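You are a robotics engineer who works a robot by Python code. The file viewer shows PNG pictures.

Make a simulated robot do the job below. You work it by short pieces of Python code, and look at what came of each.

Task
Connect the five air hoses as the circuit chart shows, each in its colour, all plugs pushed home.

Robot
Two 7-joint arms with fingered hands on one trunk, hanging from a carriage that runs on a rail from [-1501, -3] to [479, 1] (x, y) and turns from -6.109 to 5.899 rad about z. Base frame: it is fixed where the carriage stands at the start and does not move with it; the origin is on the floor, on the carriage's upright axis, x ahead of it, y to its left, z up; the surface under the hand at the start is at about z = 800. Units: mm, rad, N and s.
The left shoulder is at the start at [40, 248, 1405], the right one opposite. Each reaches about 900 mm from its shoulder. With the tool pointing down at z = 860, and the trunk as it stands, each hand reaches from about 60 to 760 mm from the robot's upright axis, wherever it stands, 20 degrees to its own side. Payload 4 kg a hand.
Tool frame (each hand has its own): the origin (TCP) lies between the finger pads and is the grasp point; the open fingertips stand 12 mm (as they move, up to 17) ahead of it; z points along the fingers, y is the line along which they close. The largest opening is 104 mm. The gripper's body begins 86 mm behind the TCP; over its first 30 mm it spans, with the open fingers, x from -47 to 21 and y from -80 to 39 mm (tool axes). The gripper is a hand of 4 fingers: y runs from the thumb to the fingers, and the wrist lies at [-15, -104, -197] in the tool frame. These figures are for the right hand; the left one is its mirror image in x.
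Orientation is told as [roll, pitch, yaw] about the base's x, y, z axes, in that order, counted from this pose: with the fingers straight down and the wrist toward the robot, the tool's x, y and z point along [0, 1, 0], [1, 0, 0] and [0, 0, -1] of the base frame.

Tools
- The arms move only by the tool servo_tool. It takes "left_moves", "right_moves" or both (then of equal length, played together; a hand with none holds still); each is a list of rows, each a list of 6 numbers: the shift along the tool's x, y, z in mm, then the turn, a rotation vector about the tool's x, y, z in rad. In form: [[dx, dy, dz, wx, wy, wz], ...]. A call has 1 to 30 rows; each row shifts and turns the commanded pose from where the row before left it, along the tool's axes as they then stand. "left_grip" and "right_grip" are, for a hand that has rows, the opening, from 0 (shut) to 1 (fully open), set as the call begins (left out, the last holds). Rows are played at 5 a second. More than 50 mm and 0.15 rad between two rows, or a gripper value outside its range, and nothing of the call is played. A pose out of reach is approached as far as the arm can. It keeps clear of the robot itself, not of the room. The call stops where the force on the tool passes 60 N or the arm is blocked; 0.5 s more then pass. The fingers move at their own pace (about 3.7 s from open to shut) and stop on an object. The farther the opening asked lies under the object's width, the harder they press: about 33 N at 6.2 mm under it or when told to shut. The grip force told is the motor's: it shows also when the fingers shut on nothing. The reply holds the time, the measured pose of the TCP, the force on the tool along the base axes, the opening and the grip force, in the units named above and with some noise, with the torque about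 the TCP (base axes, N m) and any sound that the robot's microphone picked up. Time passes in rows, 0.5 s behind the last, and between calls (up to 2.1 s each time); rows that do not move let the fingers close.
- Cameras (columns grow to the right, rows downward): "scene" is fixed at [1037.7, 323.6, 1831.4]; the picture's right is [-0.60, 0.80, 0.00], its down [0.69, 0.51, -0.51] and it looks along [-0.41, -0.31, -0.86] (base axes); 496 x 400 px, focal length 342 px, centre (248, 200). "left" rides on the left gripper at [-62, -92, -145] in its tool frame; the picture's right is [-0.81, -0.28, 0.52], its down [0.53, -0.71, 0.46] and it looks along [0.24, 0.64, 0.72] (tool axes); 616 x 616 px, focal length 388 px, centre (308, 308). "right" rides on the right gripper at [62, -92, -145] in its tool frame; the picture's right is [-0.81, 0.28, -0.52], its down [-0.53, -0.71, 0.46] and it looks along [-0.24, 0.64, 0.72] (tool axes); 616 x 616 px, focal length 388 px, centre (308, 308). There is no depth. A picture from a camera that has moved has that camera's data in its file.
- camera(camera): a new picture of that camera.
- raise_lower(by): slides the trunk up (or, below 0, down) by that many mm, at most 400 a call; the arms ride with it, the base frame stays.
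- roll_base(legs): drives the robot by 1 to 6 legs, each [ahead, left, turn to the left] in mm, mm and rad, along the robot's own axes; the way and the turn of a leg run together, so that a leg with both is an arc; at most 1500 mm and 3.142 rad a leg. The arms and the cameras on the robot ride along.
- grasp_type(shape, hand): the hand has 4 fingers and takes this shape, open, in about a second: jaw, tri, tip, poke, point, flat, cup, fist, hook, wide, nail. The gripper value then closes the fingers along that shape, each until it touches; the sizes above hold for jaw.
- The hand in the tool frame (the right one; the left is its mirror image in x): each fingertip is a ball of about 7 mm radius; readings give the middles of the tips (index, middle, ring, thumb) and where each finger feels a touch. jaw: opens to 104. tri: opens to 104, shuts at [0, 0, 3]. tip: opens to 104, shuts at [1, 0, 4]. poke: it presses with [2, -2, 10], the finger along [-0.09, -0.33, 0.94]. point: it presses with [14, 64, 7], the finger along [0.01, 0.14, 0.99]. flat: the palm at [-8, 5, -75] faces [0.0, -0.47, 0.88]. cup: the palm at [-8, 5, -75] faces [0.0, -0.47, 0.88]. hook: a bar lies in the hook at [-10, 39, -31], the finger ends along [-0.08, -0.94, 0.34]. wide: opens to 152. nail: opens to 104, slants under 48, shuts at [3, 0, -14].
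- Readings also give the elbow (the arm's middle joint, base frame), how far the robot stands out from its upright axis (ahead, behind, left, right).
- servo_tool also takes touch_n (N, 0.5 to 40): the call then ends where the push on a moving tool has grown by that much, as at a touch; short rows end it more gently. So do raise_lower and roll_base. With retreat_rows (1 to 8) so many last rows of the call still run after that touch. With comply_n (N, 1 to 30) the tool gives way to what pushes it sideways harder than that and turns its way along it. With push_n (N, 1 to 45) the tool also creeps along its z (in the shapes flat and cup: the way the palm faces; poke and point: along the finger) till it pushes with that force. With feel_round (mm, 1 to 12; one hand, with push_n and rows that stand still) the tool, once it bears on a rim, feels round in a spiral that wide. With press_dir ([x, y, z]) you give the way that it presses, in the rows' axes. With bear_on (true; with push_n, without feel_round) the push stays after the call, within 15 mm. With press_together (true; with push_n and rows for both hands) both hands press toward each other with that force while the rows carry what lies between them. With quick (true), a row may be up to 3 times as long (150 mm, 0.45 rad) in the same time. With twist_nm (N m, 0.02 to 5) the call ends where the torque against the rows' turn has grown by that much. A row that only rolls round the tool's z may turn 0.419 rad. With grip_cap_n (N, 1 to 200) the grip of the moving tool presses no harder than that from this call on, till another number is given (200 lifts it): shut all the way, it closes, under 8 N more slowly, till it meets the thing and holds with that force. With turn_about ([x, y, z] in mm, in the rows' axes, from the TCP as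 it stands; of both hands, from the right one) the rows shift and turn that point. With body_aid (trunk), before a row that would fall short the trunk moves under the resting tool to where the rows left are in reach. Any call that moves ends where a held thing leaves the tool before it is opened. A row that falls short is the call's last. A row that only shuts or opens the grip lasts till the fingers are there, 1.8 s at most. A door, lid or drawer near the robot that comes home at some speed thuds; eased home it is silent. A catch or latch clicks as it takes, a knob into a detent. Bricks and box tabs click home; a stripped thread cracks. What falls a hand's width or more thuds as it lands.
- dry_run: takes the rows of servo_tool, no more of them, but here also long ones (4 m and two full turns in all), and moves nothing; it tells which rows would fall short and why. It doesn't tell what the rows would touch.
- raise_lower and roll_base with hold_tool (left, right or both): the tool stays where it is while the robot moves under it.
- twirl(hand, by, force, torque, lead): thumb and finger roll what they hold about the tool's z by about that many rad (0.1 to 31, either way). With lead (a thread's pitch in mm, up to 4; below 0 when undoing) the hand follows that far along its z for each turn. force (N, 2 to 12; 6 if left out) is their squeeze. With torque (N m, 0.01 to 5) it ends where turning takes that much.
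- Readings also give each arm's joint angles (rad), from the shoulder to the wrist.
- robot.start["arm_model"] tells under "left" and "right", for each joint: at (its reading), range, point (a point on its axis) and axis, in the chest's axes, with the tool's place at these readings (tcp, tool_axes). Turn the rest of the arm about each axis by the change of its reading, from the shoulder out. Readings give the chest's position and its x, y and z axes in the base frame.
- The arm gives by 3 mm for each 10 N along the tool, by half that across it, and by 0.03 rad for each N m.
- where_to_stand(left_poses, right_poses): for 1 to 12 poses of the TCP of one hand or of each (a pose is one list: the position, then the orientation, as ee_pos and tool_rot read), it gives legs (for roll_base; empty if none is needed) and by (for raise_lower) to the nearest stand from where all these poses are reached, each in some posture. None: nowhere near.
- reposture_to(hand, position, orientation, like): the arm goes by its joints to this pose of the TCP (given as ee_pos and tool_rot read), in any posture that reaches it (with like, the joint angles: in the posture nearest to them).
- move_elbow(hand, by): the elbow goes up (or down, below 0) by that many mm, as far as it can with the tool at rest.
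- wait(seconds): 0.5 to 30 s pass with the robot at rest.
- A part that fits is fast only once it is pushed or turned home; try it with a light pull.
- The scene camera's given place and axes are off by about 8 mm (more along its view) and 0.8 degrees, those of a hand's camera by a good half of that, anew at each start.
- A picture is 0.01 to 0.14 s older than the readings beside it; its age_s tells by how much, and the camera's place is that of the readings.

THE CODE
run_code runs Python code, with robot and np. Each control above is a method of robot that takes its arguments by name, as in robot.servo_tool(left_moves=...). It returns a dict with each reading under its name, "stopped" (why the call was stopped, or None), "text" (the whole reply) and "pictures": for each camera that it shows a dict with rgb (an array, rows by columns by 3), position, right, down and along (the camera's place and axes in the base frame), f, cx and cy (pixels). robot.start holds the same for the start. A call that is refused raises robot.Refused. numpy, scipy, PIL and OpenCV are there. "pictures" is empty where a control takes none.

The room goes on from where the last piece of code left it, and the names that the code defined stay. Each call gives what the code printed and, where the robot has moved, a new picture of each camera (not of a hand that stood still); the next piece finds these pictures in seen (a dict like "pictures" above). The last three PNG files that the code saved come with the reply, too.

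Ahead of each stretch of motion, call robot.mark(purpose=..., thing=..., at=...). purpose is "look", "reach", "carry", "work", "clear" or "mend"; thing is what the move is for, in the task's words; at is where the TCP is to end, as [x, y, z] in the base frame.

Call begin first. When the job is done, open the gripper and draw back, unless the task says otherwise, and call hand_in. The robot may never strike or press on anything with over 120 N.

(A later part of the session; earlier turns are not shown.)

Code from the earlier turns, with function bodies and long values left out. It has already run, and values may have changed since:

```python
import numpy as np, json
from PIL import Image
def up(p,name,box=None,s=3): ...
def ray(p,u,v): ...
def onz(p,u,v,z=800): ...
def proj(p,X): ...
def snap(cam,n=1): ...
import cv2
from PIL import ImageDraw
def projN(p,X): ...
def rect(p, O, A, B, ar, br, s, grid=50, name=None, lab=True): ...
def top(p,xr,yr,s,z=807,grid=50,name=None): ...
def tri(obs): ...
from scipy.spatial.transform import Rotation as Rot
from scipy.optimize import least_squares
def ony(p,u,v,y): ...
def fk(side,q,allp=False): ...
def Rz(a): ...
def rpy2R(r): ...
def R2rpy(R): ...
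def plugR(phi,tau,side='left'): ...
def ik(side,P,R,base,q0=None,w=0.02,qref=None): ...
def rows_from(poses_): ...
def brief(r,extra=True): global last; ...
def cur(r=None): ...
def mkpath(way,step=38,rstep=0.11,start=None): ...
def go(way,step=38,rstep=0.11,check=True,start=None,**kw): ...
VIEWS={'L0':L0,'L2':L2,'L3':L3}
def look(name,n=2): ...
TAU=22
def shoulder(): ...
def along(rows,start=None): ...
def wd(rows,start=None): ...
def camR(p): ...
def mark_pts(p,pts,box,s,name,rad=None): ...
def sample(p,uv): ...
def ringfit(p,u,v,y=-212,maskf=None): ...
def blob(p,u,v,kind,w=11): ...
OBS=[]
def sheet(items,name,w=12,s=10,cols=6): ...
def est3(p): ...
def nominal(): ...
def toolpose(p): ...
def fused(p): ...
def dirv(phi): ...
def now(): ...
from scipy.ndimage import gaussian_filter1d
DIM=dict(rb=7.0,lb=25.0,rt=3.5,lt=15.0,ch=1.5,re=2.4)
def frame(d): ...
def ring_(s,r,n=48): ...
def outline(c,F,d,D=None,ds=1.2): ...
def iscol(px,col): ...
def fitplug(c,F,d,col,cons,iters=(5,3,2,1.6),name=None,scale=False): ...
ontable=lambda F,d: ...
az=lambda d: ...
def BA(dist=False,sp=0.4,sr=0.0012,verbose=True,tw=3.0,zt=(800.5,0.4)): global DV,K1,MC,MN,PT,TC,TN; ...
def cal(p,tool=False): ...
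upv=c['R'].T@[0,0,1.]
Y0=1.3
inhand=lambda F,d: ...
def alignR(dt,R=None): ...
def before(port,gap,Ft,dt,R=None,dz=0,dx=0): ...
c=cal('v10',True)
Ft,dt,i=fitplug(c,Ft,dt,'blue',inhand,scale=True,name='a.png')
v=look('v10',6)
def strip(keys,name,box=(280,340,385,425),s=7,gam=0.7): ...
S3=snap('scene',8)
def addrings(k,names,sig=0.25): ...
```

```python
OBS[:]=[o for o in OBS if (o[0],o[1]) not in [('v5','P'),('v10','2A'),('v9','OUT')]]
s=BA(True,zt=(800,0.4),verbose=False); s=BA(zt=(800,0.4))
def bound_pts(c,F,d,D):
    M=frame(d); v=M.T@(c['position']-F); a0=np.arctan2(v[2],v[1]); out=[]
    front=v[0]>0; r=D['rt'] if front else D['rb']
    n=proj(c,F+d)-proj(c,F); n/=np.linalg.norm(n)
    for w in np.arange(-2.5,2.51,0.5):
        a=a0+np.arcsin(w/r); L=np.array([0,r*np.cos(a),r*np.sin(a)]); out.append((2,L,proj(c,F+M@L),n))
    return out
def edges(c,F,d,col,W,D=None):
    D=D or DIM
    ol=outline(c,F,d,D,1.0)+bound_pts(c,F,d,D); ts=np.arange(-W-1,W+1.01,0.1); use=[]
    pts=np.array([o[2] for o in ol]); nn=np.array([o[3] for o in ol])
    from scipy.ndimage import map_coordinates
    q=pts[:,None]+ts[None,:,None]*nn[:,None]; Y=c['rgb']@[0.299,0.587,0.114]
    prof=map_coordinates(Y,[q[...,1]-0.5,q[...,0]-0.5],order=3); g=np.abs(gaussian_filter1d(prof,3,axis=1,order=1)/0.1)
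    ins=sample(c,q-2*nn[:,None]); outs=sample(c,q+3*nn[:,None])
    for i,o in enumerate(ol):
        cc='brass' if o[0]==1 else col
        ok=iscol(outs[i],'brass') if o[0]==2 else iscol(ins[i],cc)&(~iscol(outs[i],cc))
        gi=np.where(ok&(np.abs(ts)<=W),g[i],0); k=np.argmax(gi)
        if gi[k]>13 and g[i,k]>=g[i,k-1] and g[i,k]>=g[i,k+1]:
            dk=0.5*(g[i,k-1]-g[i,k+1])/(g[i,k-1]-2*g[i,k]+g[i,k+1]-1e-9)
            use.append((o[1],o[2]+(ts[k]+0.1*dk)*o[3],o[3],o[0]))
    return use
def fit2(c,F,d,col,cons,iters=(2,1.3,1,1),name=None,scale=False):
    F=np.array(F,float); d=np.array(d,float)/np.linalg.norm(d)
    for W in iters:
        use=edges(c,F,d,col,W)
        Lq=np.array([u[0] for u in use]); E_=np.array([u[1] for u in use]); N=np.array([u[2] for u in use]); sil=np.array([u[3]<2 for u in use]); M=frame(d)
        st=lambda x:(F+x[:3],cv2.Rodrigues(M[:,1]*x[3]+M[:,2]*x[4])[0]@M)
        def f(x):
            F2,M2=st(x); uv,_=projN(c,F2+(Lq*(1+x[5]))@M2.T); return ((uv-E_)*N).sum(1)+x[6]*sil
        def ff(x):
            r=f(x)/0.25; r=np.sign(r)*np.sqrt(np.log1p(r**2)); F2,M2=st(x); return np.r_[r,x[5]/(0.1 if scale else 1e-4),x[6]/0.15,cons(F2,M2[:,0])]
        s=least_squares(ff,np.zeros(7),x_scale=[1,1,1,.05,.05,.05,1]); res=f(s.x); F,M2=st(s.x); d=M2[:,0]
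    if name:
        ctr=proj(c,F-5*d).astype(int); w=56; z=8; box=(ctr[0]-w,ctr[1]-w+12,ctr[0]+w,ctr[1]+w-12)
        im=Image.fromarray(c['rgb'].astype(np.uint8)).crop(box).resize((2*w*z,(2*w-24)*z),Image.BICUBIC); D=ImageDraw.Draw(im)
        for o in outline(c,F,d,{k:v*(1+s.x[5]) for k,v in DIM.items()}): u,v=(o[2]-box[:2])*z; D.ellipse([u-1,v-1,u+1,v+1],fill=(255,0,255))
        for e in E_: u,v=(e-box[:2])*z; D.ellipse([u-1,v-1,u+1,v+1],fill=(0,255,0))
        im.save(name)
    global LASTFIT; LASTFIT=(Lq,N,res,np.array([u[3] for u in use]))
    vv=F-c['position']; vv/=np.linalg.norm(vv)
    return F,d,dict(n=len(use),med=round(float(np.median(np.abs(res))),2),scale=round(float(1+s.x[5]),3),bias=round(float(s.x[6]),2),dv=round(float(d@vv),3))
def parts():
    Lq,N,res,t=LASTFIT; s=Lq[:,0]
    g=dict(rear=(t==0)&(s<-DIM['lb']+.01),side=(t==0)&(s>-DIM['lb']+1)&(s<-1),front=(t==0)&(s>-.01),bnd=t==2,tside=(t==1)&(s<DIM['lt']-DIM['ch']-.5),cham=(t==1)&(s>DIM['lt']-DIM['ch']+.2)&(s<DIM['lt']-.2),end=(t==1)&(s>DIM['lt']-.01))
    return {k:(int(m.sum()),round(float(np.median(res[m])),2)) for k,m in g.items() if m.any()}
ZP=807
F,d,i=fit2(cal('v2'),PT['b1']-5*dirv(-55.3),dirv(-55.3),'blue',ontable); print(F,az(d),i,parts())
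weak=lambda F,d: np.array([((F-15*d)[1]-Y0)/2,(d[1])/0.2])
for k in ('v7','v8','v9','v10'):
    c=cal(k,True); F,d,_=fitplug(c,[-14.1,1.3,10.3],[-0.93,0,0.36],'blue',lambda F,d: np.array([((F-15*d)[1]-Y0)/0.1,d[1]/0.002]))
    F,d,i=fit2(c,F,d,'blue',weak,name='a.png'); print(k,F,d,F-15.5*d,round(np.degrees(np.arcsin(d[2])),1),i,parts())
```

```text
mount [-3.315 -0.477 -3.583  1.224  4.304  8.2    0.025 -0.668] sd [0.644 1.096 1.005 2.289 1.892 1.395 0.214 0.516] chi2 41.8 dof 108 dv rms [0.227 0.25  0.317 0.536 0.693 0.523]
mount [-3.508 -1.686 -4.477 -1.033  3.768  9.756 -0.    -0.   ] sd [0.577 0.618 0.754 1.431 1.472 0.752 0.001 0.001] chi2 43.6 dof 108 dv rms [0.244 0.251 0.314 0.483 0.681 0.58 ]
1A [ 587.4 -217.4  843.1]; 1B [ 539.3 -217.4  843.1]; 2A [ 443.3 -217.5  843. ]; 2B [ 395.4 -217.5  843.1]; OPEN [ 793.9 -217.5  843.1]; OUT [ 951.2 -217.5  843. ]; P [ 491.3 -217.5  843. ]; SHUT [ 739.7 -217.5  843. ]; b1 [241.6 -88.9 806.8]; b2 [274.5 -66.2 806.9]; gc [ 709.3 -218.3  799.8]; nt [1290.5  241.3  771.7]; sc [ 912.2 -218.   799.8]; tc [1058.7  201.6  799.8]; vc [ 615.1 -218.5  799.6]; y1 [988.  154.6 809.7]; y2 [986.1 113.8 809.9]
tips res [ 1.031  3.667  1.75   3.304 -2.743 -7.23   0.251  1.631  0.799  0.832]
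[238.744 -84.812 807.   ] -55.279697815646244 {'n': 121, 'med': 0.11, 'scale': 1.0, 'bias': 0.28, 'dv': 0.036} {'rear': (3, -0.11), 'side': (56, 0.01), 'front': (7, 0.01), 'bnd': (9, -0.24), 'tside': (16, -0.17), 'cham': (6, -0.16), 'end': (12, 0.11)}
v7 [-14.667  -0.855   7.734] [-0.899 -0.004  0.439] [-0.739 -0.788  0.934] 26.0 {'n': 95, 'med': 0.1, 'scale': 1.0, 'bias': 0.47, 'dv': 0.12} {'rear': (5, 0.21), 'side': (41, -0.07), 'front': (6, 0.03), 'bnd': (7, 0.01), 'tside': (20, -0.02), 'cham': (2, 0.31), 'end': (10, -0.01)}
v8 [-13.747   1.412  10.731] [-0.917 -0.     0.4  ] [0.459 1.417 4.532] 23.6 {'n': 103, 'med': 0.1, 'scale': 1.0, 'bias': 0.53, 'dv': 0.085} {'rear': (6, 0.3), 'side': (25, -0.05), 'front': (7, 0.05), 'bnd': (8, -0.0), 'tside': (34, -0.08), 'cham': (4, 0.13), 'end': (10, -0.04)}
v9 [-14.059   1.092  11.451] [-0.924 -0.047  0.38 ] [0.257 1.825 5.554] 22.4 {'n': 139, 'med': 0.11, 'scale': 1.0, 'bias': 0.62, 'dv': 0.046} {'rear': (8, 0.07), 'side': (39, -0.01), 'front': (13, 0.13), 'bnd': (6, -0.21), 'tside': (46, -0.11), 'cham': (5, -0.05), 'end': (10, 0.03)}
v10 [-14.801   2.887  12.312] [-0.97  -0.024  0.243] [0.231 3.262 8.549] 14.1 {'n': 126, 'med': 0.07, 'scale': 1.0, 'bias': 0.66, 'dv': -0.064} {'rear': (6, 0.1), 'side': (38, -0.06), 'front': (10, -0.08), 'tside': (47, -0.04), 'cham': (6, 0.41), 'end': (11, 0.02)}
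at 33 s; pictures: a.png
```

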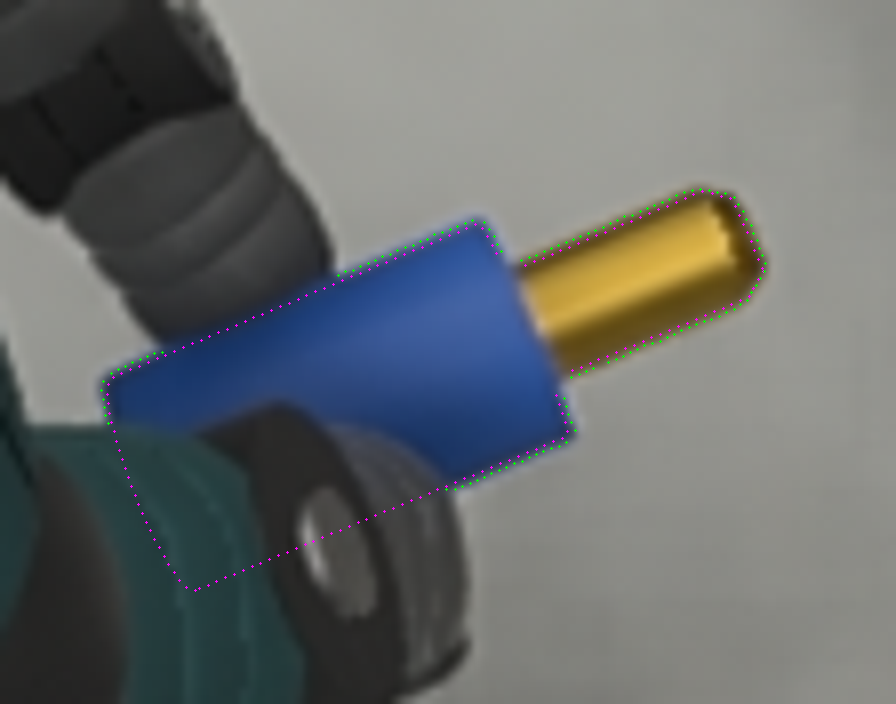

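```python
DIM=dict(rb=7.25,lb=25.4,rt=3.8,lt=15.1,ch=1.6,re=2.5); Y0=1.3
inhand=lambda F,d: np.array([((F-15*d)[1]-Y0)/0.25,(d[1]+0.02)/0.015])
def held(k,col,F0=None,d0=None,name='a.png'):
    c=cal(k,True); F0=[-14.3,1.0,10.3] if F0 is None else F0; d0=[-0.94,-0.02,0.33] if d0 is None else d0
    F,d,_=fitplug(c,F0,d0,col,lambda F,d: np.array([((F-15*d)[1]-Y0)/0.1,(d[1]+0.02)/0.002]),iters=(7,4,2.5))
    F,d,i=fit2(c,F,d,col,inhand,name=name,scale=True); print(k,'Ft',F,'dt',d,'mid',F-15.5*d,'pitch',round(np.degrees(np.arcsin(d[2])),1),i)
    return F,d
def state(k,port,Ft,dt):
    c=cal(k); tip=c['P']+c['R']@(Ft+DIM['lt']*dt); print('  tip-port',tip-PT[port],'front-port',c['P']+c['R']@Ft-PT[port],'dir',c['R']@dt); return c
for k in ('v7','v8','v9','v10'): Ft,dt=held(k,'blue')
c=state('v10','1B',Ft,dt)
robot.mark(purpose="carry",thing="blue hose, first plug, to valve island 1B",at=before(PT['1B'],6,Ft,dt)[0].tolist())
r=go([before(PT['1B'],6,Ft,dt)],step=15,rstep=0.05,start=(c['P'],c['R'])); v=look('v11',3)
Ft,dt=held('v11','blue',Ft,dt); addrings('v11',['1A','P']); s=BA(zt=(800,0.4),verbose=False); c=state('v11','1B',Ft,dt)
```

```text
v7 Ft [-13.767   1.108  11.104] dt [-0.909 -0.013  0.416] mid [0.328 1.306 4.66 ] pitch 24.6 {'n': 119, 'med': 0.1, 'scale': 1.011, 'bias': 0.14, 'dv': 0.094}
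v8 Ft [-14.102   1.11   10.293] dt [-0.925 -0.013  0.379] mid [0.242 1.307 4.422] pitch 22.3 {'n': 120, 'med': 0.11, 'scale': 0.991, 'bias': 0.05, 'dv': 0.06}
v9 Ft [-14.492   0.557  10.61 ] dt [-0.925 -0.05   0.377] mid [-0.155  1.325  4.768] pitch 22.1 {'n': 140, 'med': 0.08, 'scale': 0.992, 'bias': 0.13, 'dv': 0.043}
v10 Ft [-16.055   0.824   8.876] dt [-0.972 -0.032  0.231] mid [-0.982  1.317  5.295] pitch 13.4 {'n': 128, 'med': 0.08, 'scale': 0.98, 'bias': 0.11, 'dv': -0.077}
  tip-port [-1.283 50.35   6.826] front-port [-0.897 65.284  4.623] dir [-0.026 -0.989  0.146]
t 34.4 stopped None pos [537.7, -179.7, 847.2] rot [-0.235, -0.007, 0.024] F [-0.5, -0.2, -0.2] T [-0.02, 0.0, 0.0] open 9.7 grip 21.4
    left_fingertips: [[-2.2, 12.0, 4.1], [8.7, -1.9, -59.1], [24.6, -4.0, -65.2], [-2.4, -10.6, 3.5]] | left_touch: [[-1.1, 8.3, 4.5], -, -, [-0.9, -6.2, 4.1]] | left_joint angles: [0.096, 0.499, -0.546, 1.792, -0.143, -1.286, 1.527] | left_elbow: [335.9, 217.3, 1048.5] | chest position: [-0.5, 1.1, 1339.6]
v11 Ft [-15.852   0.682   9.021] dt [-0.969 -0.041  0.244] mid [-0.833  1.322  5.244] pitch 14.1 {'n': 132, 'med': 0.1, 'scale': 0.985, 'bias': -0.01, 'dv': -0.071}
numpy/_core/fromnumeric.py:3860: RuntimeWarning: Mean of empty slice.
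  return _methods._mean(a, axis=axis, dtype=dtype,
numpy/_core/_methods.py:144: RuntimeWarning: invalid value encountered in scalar divide
  ret = ret.dtype.type(ret / rcount)
v11 1A [ -896.464 -2498.608] [-1242.956 -2785.924] 12.0 4.7 nan
v11 P [418.558 479.094] [-5.87 27.84] 39308.38 -9.34 8.5
mount [ -40.886  -54.565   42.53  -132.301 -120.5    -31.106    0.002   -0.   ] sd [0.552 0.601 0.587 1.13  1.287 0.815 0.001 0.001] chi2 104234.7 dof 112 dv rms [12.788 10.298 23.357 13.506 32.519 18.827]
  tip-port [ 132.237   50.149 -148.855] front-port [ 132.07    65.243 -148.464] dir [ 0.011 -1.    -0.026]
at 34 s; pictures: scene, left, a.png
```

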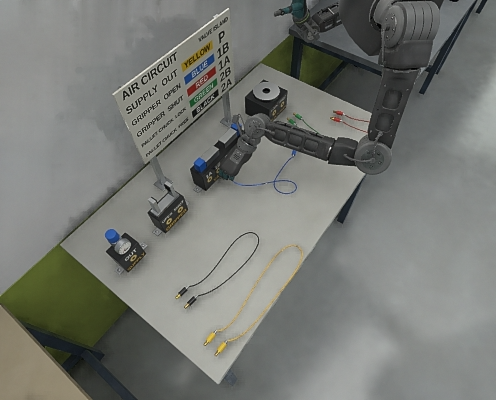

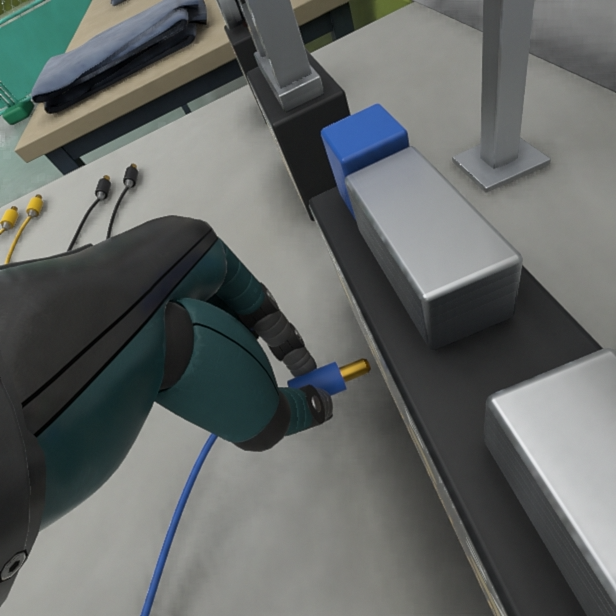

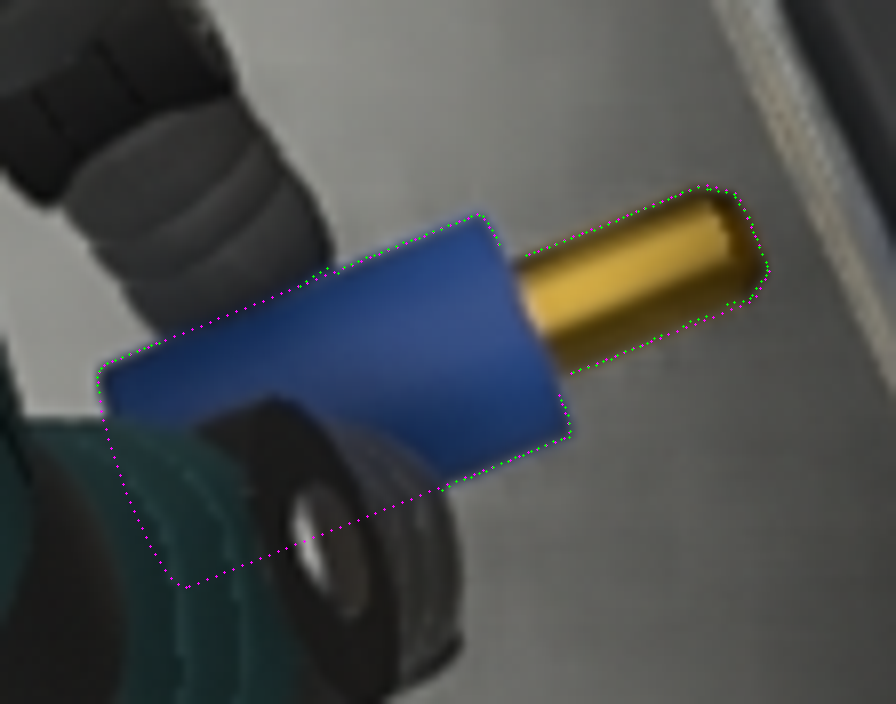

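```python
OBS[:]=[o for o in OBS if o[0]!='v11']
def addrings(k,names,sig=0.25):
    c=cal(k); out=[]
    for n in names:
        u,v=proj(c,PT[n]); w=PT[n]-c['position']
        if not(8<u<608 and 8<v<608) or abs(w[1])/np.linalg.norm(w)<0.17: continue
        uv,ro,ri,e=ringfit(c,u,v,y=PT[n][1]); ok=np.linalg.norm(uv-[u,v])<6 and abs(ro-12.15)<0.4 and e<11
        out.append(f"{n}{np.round(uv-[u,v],1)}{'' if ok else ' BAD'}")
        if ok: OBS[:]=[o for o in OBS if (o[0],o[1])!=(k,n)]; OBS.append((k,n,uv,sig))
    print(k,' '.join(out))
s=BA(zt=(800,0.4)); c=state('v11','1B',Ft,dt)
assert 2*s.cost<100
P0,R0_=before(PT['1B'],0,Ft,dt)
robot.mark(purpose="work",thing="blue plug into valve island 1B",at=(P0+[0,-15,0]).tolist())
rows=rows_from([(c['P'],c['R'])]+[(P0+[0,g,0],R0_) for g in (4,2,0.5,-1,-2.5,-4,-6,-8,-10,-12,-14,-16)])
r=brief(robot.servo_tool(left_moves=rows,touch_n=4)); v=look('v12',3); c=state('v12','1B',Ft,dt)
up(v,'a.png',(260,310,420,450),6)
```

```text
mount [-3.479 -1.666 -4.495 -0.98   3.677  9.716 -0.    -0.   ] sd [0.577 0.618 0.754 1.431 1.472 0.752 0.001 0.001] chi2 43.6 dof 108 dv rms [0.244 0.251 0.314 0.483 0.681 0.579]
1A [ 587.4 -217.4  843.1]; 1B [ 539.3 -217.4  843.1]; 2A [ 443.3 -217.5  843. ]; 2B [ 395.4 -217.5  843.1]; OPEN [ 793.9 -217.5  843. ]; OUT [ 951.2 -217.4  843. ]; P [ 491.3 -217.5  843. ]; SHUT [ 739.7 -217.5  843. ]; b1 [241.6 -88.9 806.8]; b2 [274.5 -66.2 806.9]; gc [ 709.3 -218.3  799.8]; nt [1290.5  241.3  771.7]; sc [ 912.3 -218.   799.8]; tc [1058.8  201.6  799.8]; vc [ 615.1 -218.4  799.6]; y1 [988.  154.6 809.7]; y2 [986.1 113.8 809.9]
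tips res [ 1.025  3.669  1.741  3.302 -2.749 -7.235  0.246  1.634  0.796  0.836]
  tip-port [-1.278  5.649 -1.616] front-port [-1.025 20.746 -1.425] dir [-0.017 -1.    -0.013]
t 36.5 stopped stopped in row 8 (left hand): the force on the tool changed by as much as was asked; the commanded pose now lies on the row's line, as far along as the tool got pos [538.9, -187.2, 847.5] rot [-0.24, 0.0, 0.042] F [1.1, 1.4, -0.9] T [-0.02, 0.01, 0.04] open 8.4 grip 33.2
    left_fingertips: [[-0.7, 11.1, 4.2], [8.7, -1.9, -59.1], [24.6, -4.0, -65.2], [0.2, -9.8, 3.0]] | left_touch: [[0.4, 8.4, 4.2], -, -, [0.8, -5.3, 3.7]] | left_joint angles: [0.113, 0.475, -0.546, 1.773, -0.15, -1.295, 1.532] | left_elbow: [335.5, 210.9, 1050.9] | chest position: [-0.5, 1.0, 1339.6] | stopped in row 8 (left hand): the force on the tool changed by as much as was asked; the commanded pose now lies on the row's line, as far along as the tool got
  tip-port [ 0.546 -2.544 -0.54 ] front-port [ 0.552 12.555 -0.447] dir [-0.    -1.    -0.006]
at 36 s; pictures: scene, left, a.png
```

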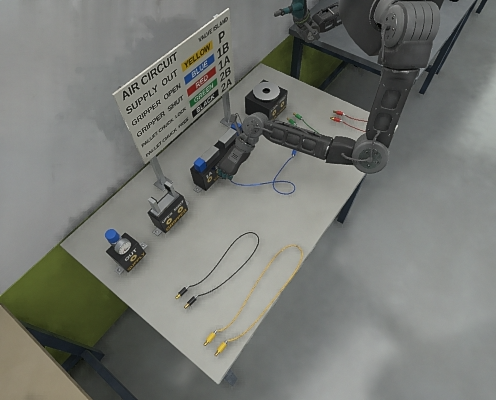

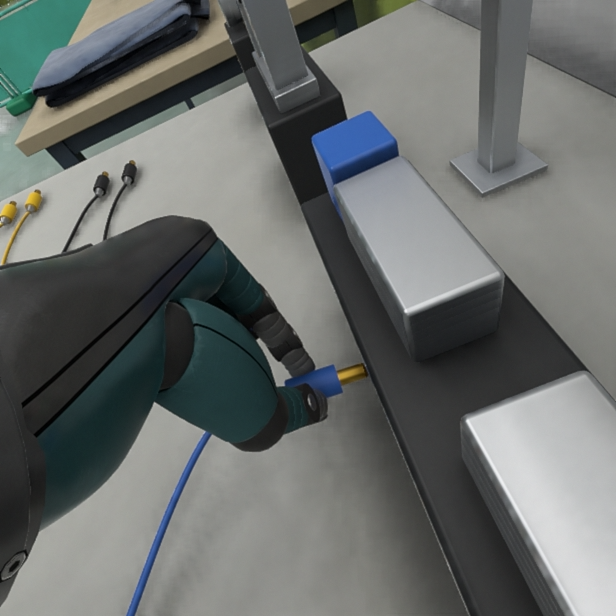

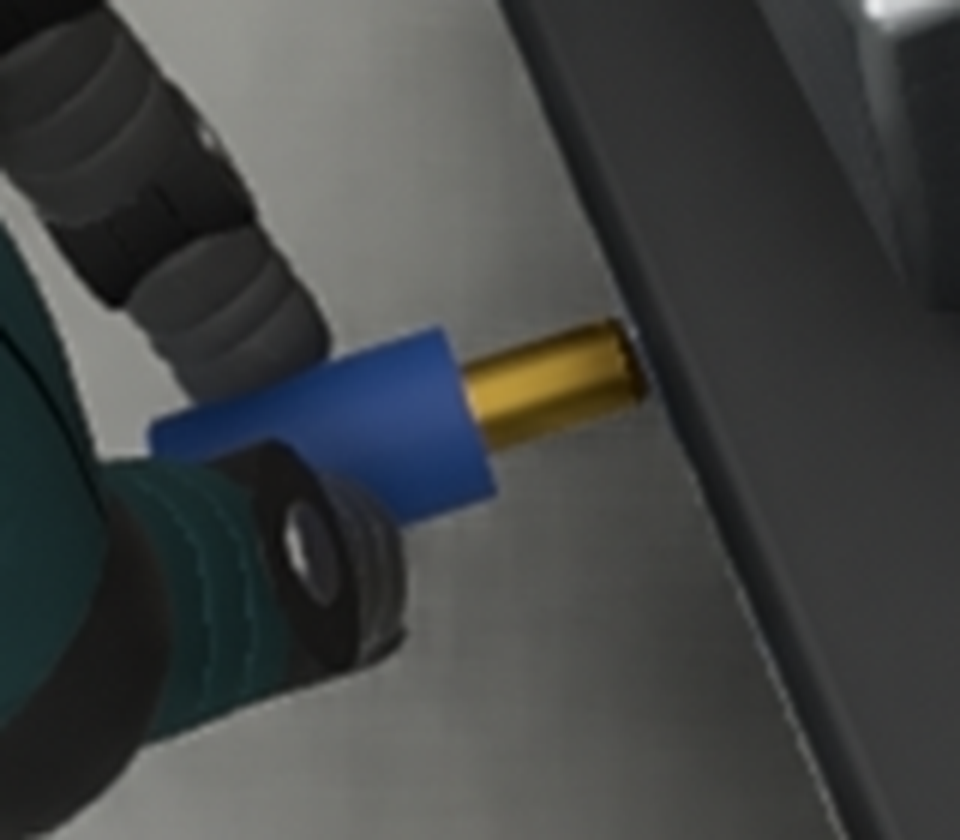

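```python
Ft2,dt2=held('v12','blue',[-13.5,0.5,10.5],[-0.93,-0.05,0.36]); c=state('v12','1B',Ft2,dt2); print(c['position'])
strip(['v9','v10','v11','v12'],'b.png')
S4=snap('scene',8); up(S4,'c.png',(190,145,260,200),16)
```

```text
v12 Ft [-13.802   0.597  10.11 ] dt [-0.931 -0.047  0.363] mid [0.624 1.324 4.487] pitch 21.3 {'n': 106, 'med': 0.08, 'scale': 0.99, 'bias': -0.05, 'dv': 0.027}
  tip-port [ 0.304 -0.687 -3.969] front-port [ 0.399 14.283 -1.993] dir [-0.006 -0.991 -0.131]
[ 446.306 -219.548 1008.777]
at 36 s; pictures: a.png, b.png, c.png
```

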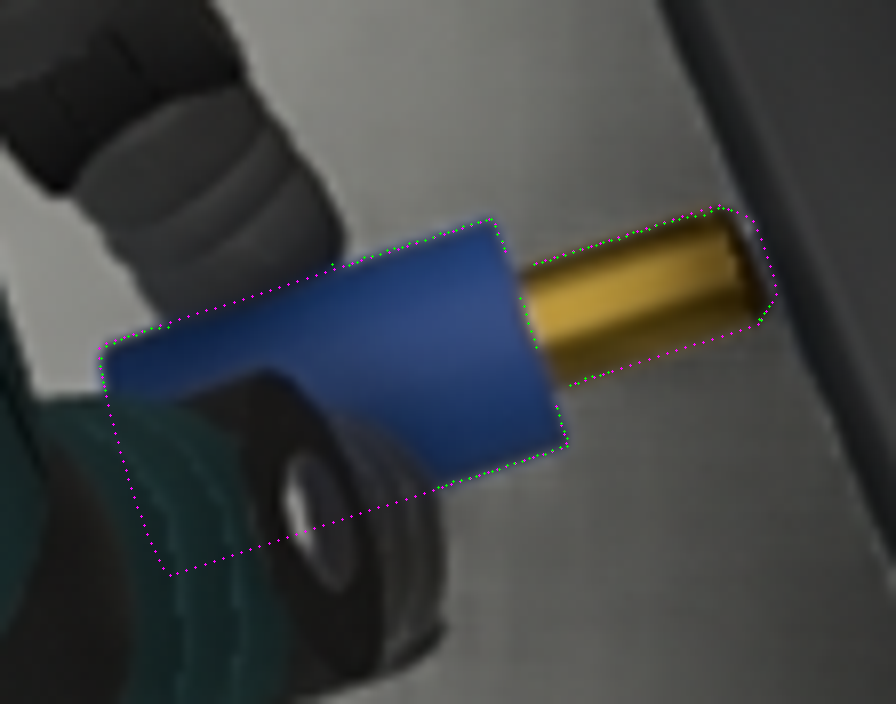

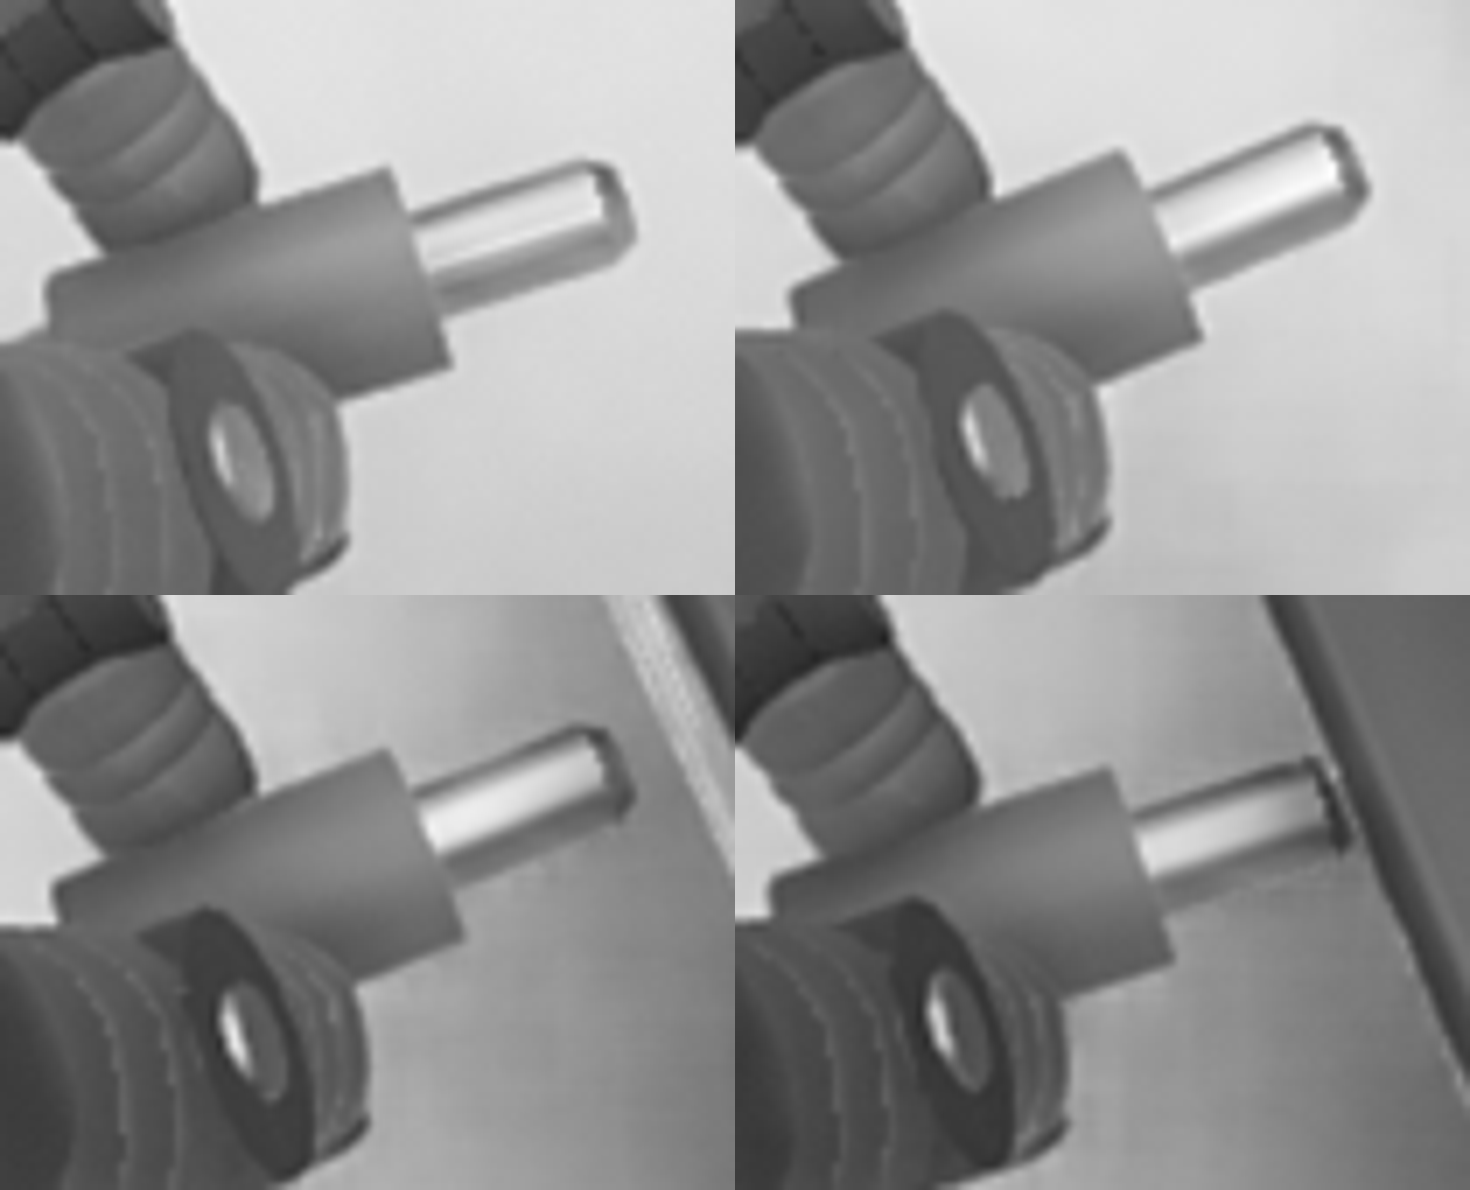

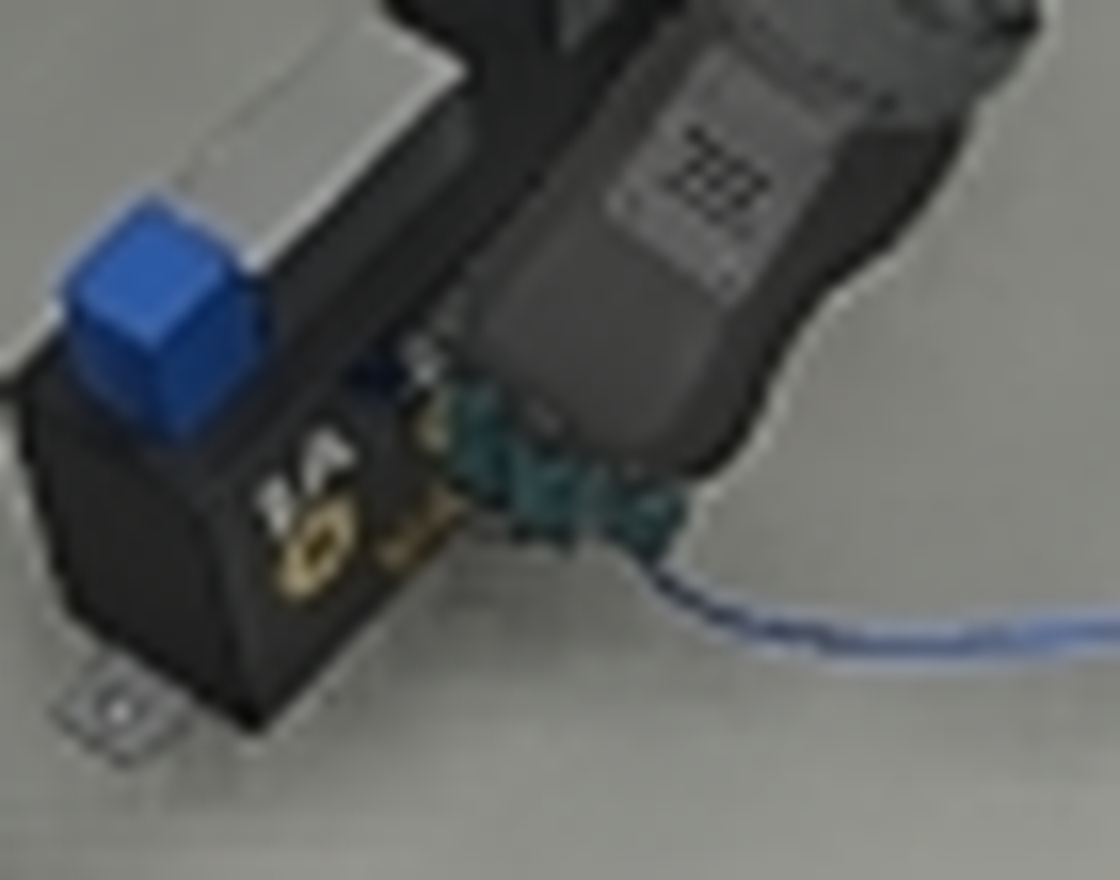

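```python
r=brief(robot.wait(seconds=1)); v=look('v13',3); Ft2,dt2=held('v13','blue',Ft2,dt2); c=state('v13','1B',Ft2,dt2)
```

```text
t 37.5 stopped None pos [538.8, -187.2, 847.7] rot [-0.24, 0.0, 0.042] F [0.9, 1.7, -0.5] T [0.02, 0.02, -0.01] open 8.4 grip 33.1
    left_mean force: [0.11, 1.43, -0.19] | left_fingertips: [[-0.7, 12.1, 3.9], [8.7, -1.9, -59.1], [24.6, -4.0, -65.2], [0.2, -9.8, 3.0]] | left_touch: [[0.3, 8.2, 3.9], -, -, [1.2, -6.4, 3.3]] | left_joint angles: [0.113, 0.475, -0.545, 1.773, -0.148, -1.295, 1.532] | left_elbow: [335.5, 210.9, 1050.9] | chest position: [-0.5, 1.0, 1339.6]
v13 Ft [-13.493   0.736  10.427] dt [-0.922 -0.038  0.387] mid [0.791 1.319 4.435] pitch 22.7 {'n': 117, 'med': 0.09, 'scale': 0.992, 'bias': -0.06, 'dv': 0.052}
  tip-port [ 0.517 -0.36  -4.598] front-port [ 0.471 14.555 -2.245] dir [ 0.003 -0.988 -0.156]
at 37 s; pictures: scene, a.png
```

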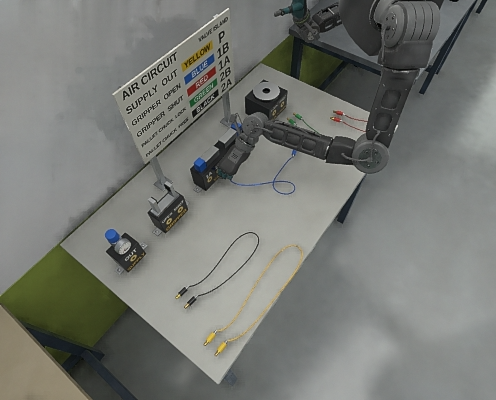

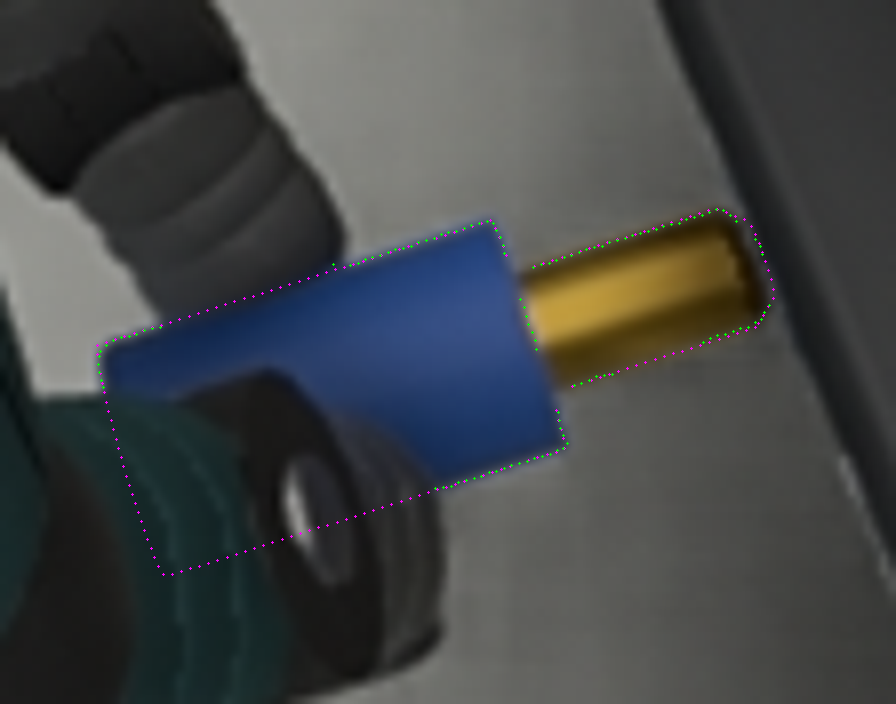

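```python
Ft,dt=Ft2,dt2
tg=before(PT['1B'],4,Ft,dt)
robot.mark(purpose="mend",thing="blue plug into valve island 1B",at=tg[0].tolist())
r=go([(c['P']+[0,3,0.5],c['R']),tg],step=5,rstep=0.06,start=(c['P'],c['R'])); v=look('v14',3)
Ft,dt=held('v14','blue',Ft,dt); c=state('v14','1B',Ft,dt)
def face(k,port,name,Ft=None,dt=None):
    c=cal(k); pts=[PT[port]+[r*np.cos(a),0,r*np.sin(a)] for r in (4.55,12.15) for a in np.linspace(0,6.28,int(r*2))]
    mark_pts(c,pts,(290,310,430,430),8,name)
face('v14','1B','b.png')
```

```text
t 38.7 stopped None pos [538.8, -183.2, 848.9] rot [-0.399, 0.001, 0.039] F [-0.1, 0.6, -0.2] T [-0.01, -0.01, 0.05] open 9.6 grip 32.9
    left_fingertips: [[-1.0, 11.6, 2.8], [8.7, -1.9, -59.1], [24.6, -4.0, -65.2], [-1.6, -9.6, 1.6]] | left_touch: [[-0.2, 8.1, 3.7], -, -, [0.4, -5.6, 3.2]] | left_joint angles: [0.012, 0.518, -0.487, 1.822, -0.15, -1.119, 1.623] | left_elbow: [323.0, 241.1, 1053.2] | chest position: [-0.4, 0.7, 1339.6]
v14 Ft [-14.294   1.038   9.532] dt [-0.93  -0.018  0.367] mid [0.121 1.31  3.842] pitch 21.5 {'n': 121, 'med': 0.09, 'scale': 0.985, 'bias': 0.05, 'dv': 0.046}
  tip-port [0.935 3.234 2.688] front-port [ 0.591 18.326  2.343] dir [ 0.023 -0.999  0.023]
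at 39 s; pictures: scene, left, a.png, b.png
```

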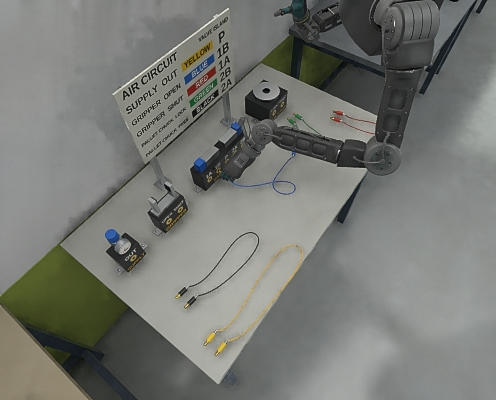

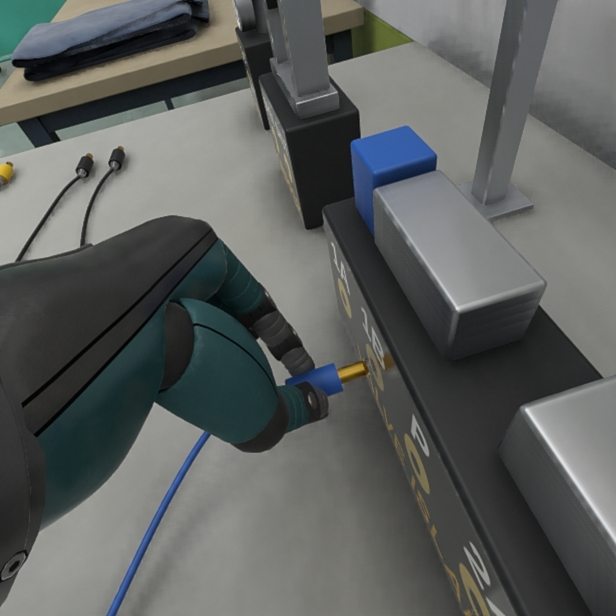

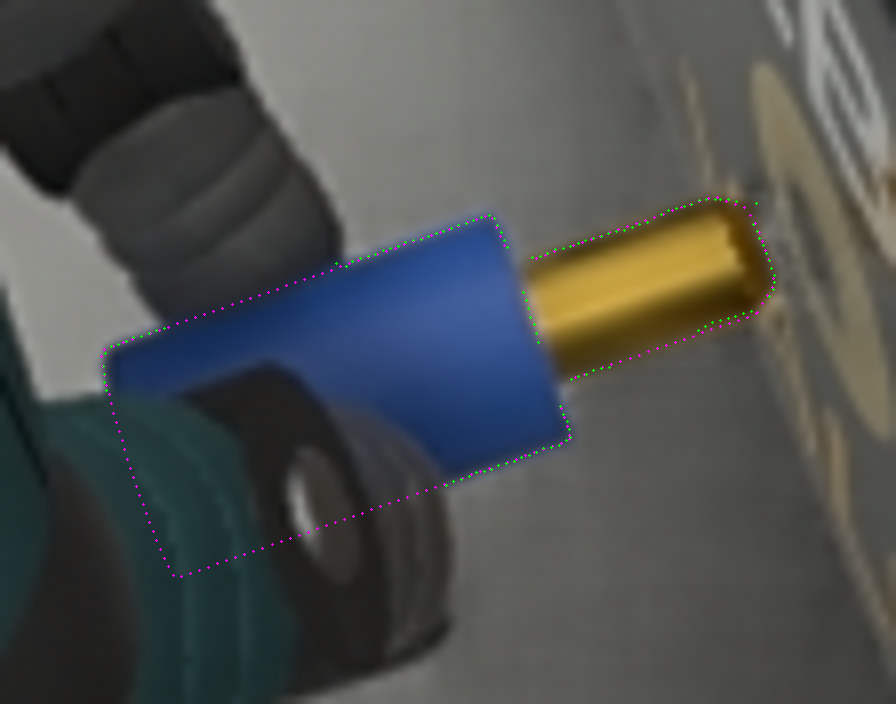

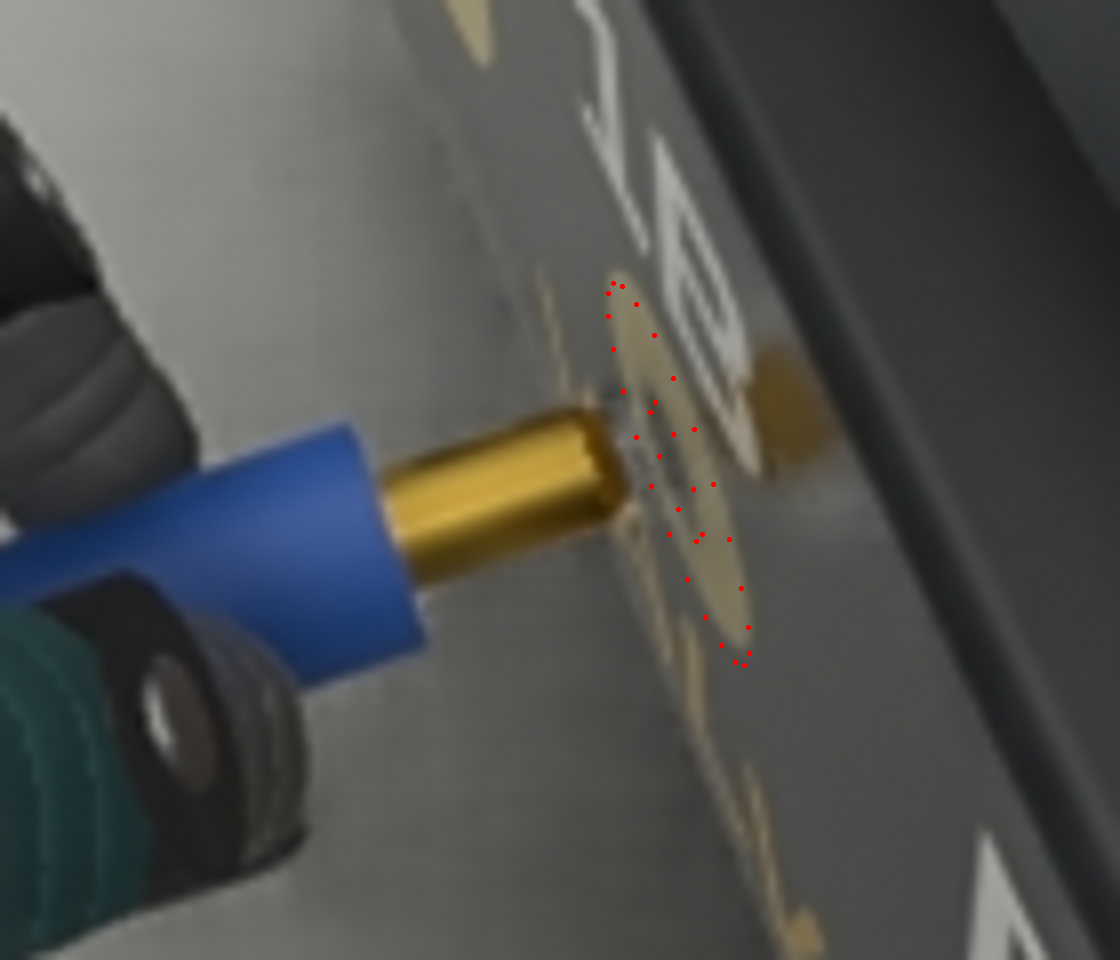

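```python
from scipy.ndimage import gaussian_filter, shift as ndshift, binary_dilation
def ringfit2(c,n):
    X=PT[n]; uv,_=projN(c,X+np.array([[12.15*np.cos(a),0,12.15*np.sin(a)] for a in np.linspace(0,6.28,30)]))
    lo=np.floor(uv.min(0)-7).astype(int); hi=np.ceil(uv.max(0)+7).astype(int)
    if lo.min()<0 or hi.max()>616: return None
    k=4; U,V=np.meshgrid(lo[0]+(np.arange((hi[0]-lo[0])*k)+.5)/k,lo[1]+(np.arange((hi[1]-lo[1])*k)+.5)/k)
    D=c['along']+((U-308)/c['f'])[...,None]*c['right']+((V-308)/c['f'])[...,None]*c['down']
    Q=c['position']+D*((X[1]-c['position'][1])/D[...,1])[...,None]; rr=np.linalg.norm(Q-X,axis=-1)
    T=((rr<12.15)&(rr>4.55)).reshape(hi[1]-lo[1],k,hi[0]-lo[0],k).mean((1,3))
    px=c['rgb'][lo[1]:hi[1],lo[0]:hi[0]]; I=px[...,1]-px[...,2]-0.8*(px[...,0]-px[...,1]); x=np.array([0,0,1.2,20,0.])
    for it in range(2):
        m=binary_dilation(ndshift(T,x[1::-1],order=1)>0.2,iterations=3)&~binary_dilation((px[...,0]-px[...,1]>19)&(px[...,2]<55),iterations=2)
        s=least_squares(lambda x:(x[3]*ndshift(gaussian_filter(T,abs(x[2])),x[1::-1],order=3)+x[4]-I)[m],x,loss='soft_l1',f_scale=2,diff_step=None); x=s.x
    return x[:2],x[2:],np.sqrt(np.mean(s.fun**2))
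def refine(k,names,sig=0.35):
    DV.pop(k,None); c=cal(k); ob=[]
    for n in names:
        q=ringfit2(c,n)
        if q is None: continue
        ok=np.linalg.norm(q[0])<6 and q[1][1]>8 and abs(q[1][0])<2.2
        print('  ring',n,q[0],q[1],round(q[2],1),'' if ok else 'BAD')
        if ok: ob.append((PT[n],proj(c,PT[n])+q[0]))
    def f(x):
        R=Rot.from_rotvec(x[3:]/1000).as_matrix()@c['R']; M=R@MC; q=dict(c); q.update(position=c['P']+x[:3]+R@TC,right=M[:,0],down=M[:,1],along=M[:,2])
        return np.concatenate([(proj(q,X)-uv)/sig for X,uv in ob]+[x[:3]/0.5,x[3:]/1.2])
    DV[k]=least_squares(f,np.zeros(6)).x; print('  dv',DV[k])
print([ringfit2(cal('v10'),n) for n in ('1A','1B','P')])
refine('v14',['1A','1B','P']); c=state('v14','1B',Ft,dt)
def enter(c,port,Ft,dt,gs=(2,1,0,-1,-2,-3,-4.5,-6,-8,-10,-12,-14,-16),tn=3.5):
    P0,R_=before(PT[port],0,Ft,dt,R=c['R'])
    rows=rows_from([(c['P'],c['R'])]+[(P0+[0,g,0],R_) for g in gs])
    return brief(robot.servo_tool(left_moves=rows,touch_n=tn))
assert np.abs(DV['v14'][:3]).max()<1.6
robot.mark(purpose="work",thing="blue plug into valve island 1B",at=before(PT['1B'],-15,Ft,dt)[0].tolist())
r=enter(c,'1B',Ft,dt); v=look('v15',3); refine('v15',['1A','P']); Ft2,dt2=held('v15','blue',Ft,dt); c=state('v15','1B',Ft2,dt2); face('v15','1B','b.png')
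```

```text
[(array([0.134, 0.068]), array([-1.146, 32.264,  2.304]), np.float64(2.532567074597591)), (array([0.109, 0.116]), array([-1.166, 33.247,  1.686]), np.float64(2.926962865335775)), (array([0.05 , 0.055]), array([-1.172, 33.733,  1.432]), np.float64(3.5538960176767365))]
  ring 1A [-0.032 -1.856] [ 1.229 21.354  4.033] 1.4 
  ring 1B [ 0.096 -2.215] [ 1.218 14.424  4.05 ] 1.9 
  ring P [ 0.3   -2.189] [ 1.258 21.709  3.026] 2.6 
  dv [-0.612  0.321 -0.704  0.153  0.146 -0.261]
  tip-port [0.314 3.555 1.979] front-port [-0.026 18.648  1.636] dir [ 0.023 -0.999  0.023]
t 40.7 stopped stopped in row 7 (left hand): the force on the tool changed by as much as was asked; the commanded pose now lies on the row's line, as far along as the tool got pos [537.1, -187.7, 845.2] rot [-0.397, 0.001, 0.039] F [-0.5, 3.3, -0.2] T [-0.02, 0.02, 0.0] open 9.1 grip 33.0
    left_fingertips: [[-1.0, 11.6, 2.8], [8.7, -1.9, -59.1], [24.6, -4.0, -65.2], [-0.2, -9.8, 1.6]] | left_touch: [[0.5, 8.2, 4.6], -, -, [1.1, -5.7, 2.4]] | left_joint angles: [0.023, 0.504, -0.492, 1.806, -0.157, -1.119, 1.62] | left_elbow: [322.4, 236.1, 1050.7] | chest position: [-0.5, 1.2, 1339.6] | stopped in row 7 (left hand): the force on the tool changed by as much as was asked; the commanded pose now lies on the row's line, as far along as the tool got
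  ring 1A [ 2.109 -0.767] [-1.318 21.433  3.746] 1.2 
  ring P [ 2.914 -0.356] [ 1.282 20.025  2.998] 2.3 
  dv [ 0.247  1.099 -0.27   0.063  0.13   0.177]
v15 Ft [-13.978   0.888   9.375] dt [-0.93  -0.028  0.366] mid [0.438 1.315 3.696] pitch 21.5 {'n': 107, 'med': 0.09, 'scale': 0.987, 'bias': -0.03, 'dv': 0.039}
  tip-port [ 0.316  0.297 -0.873] front-port [ 0.122 15.393 -1.195] dir [ 0.013 -1.     0.021]
at 41 s; pictures: scene, left, a.png, b.png
```

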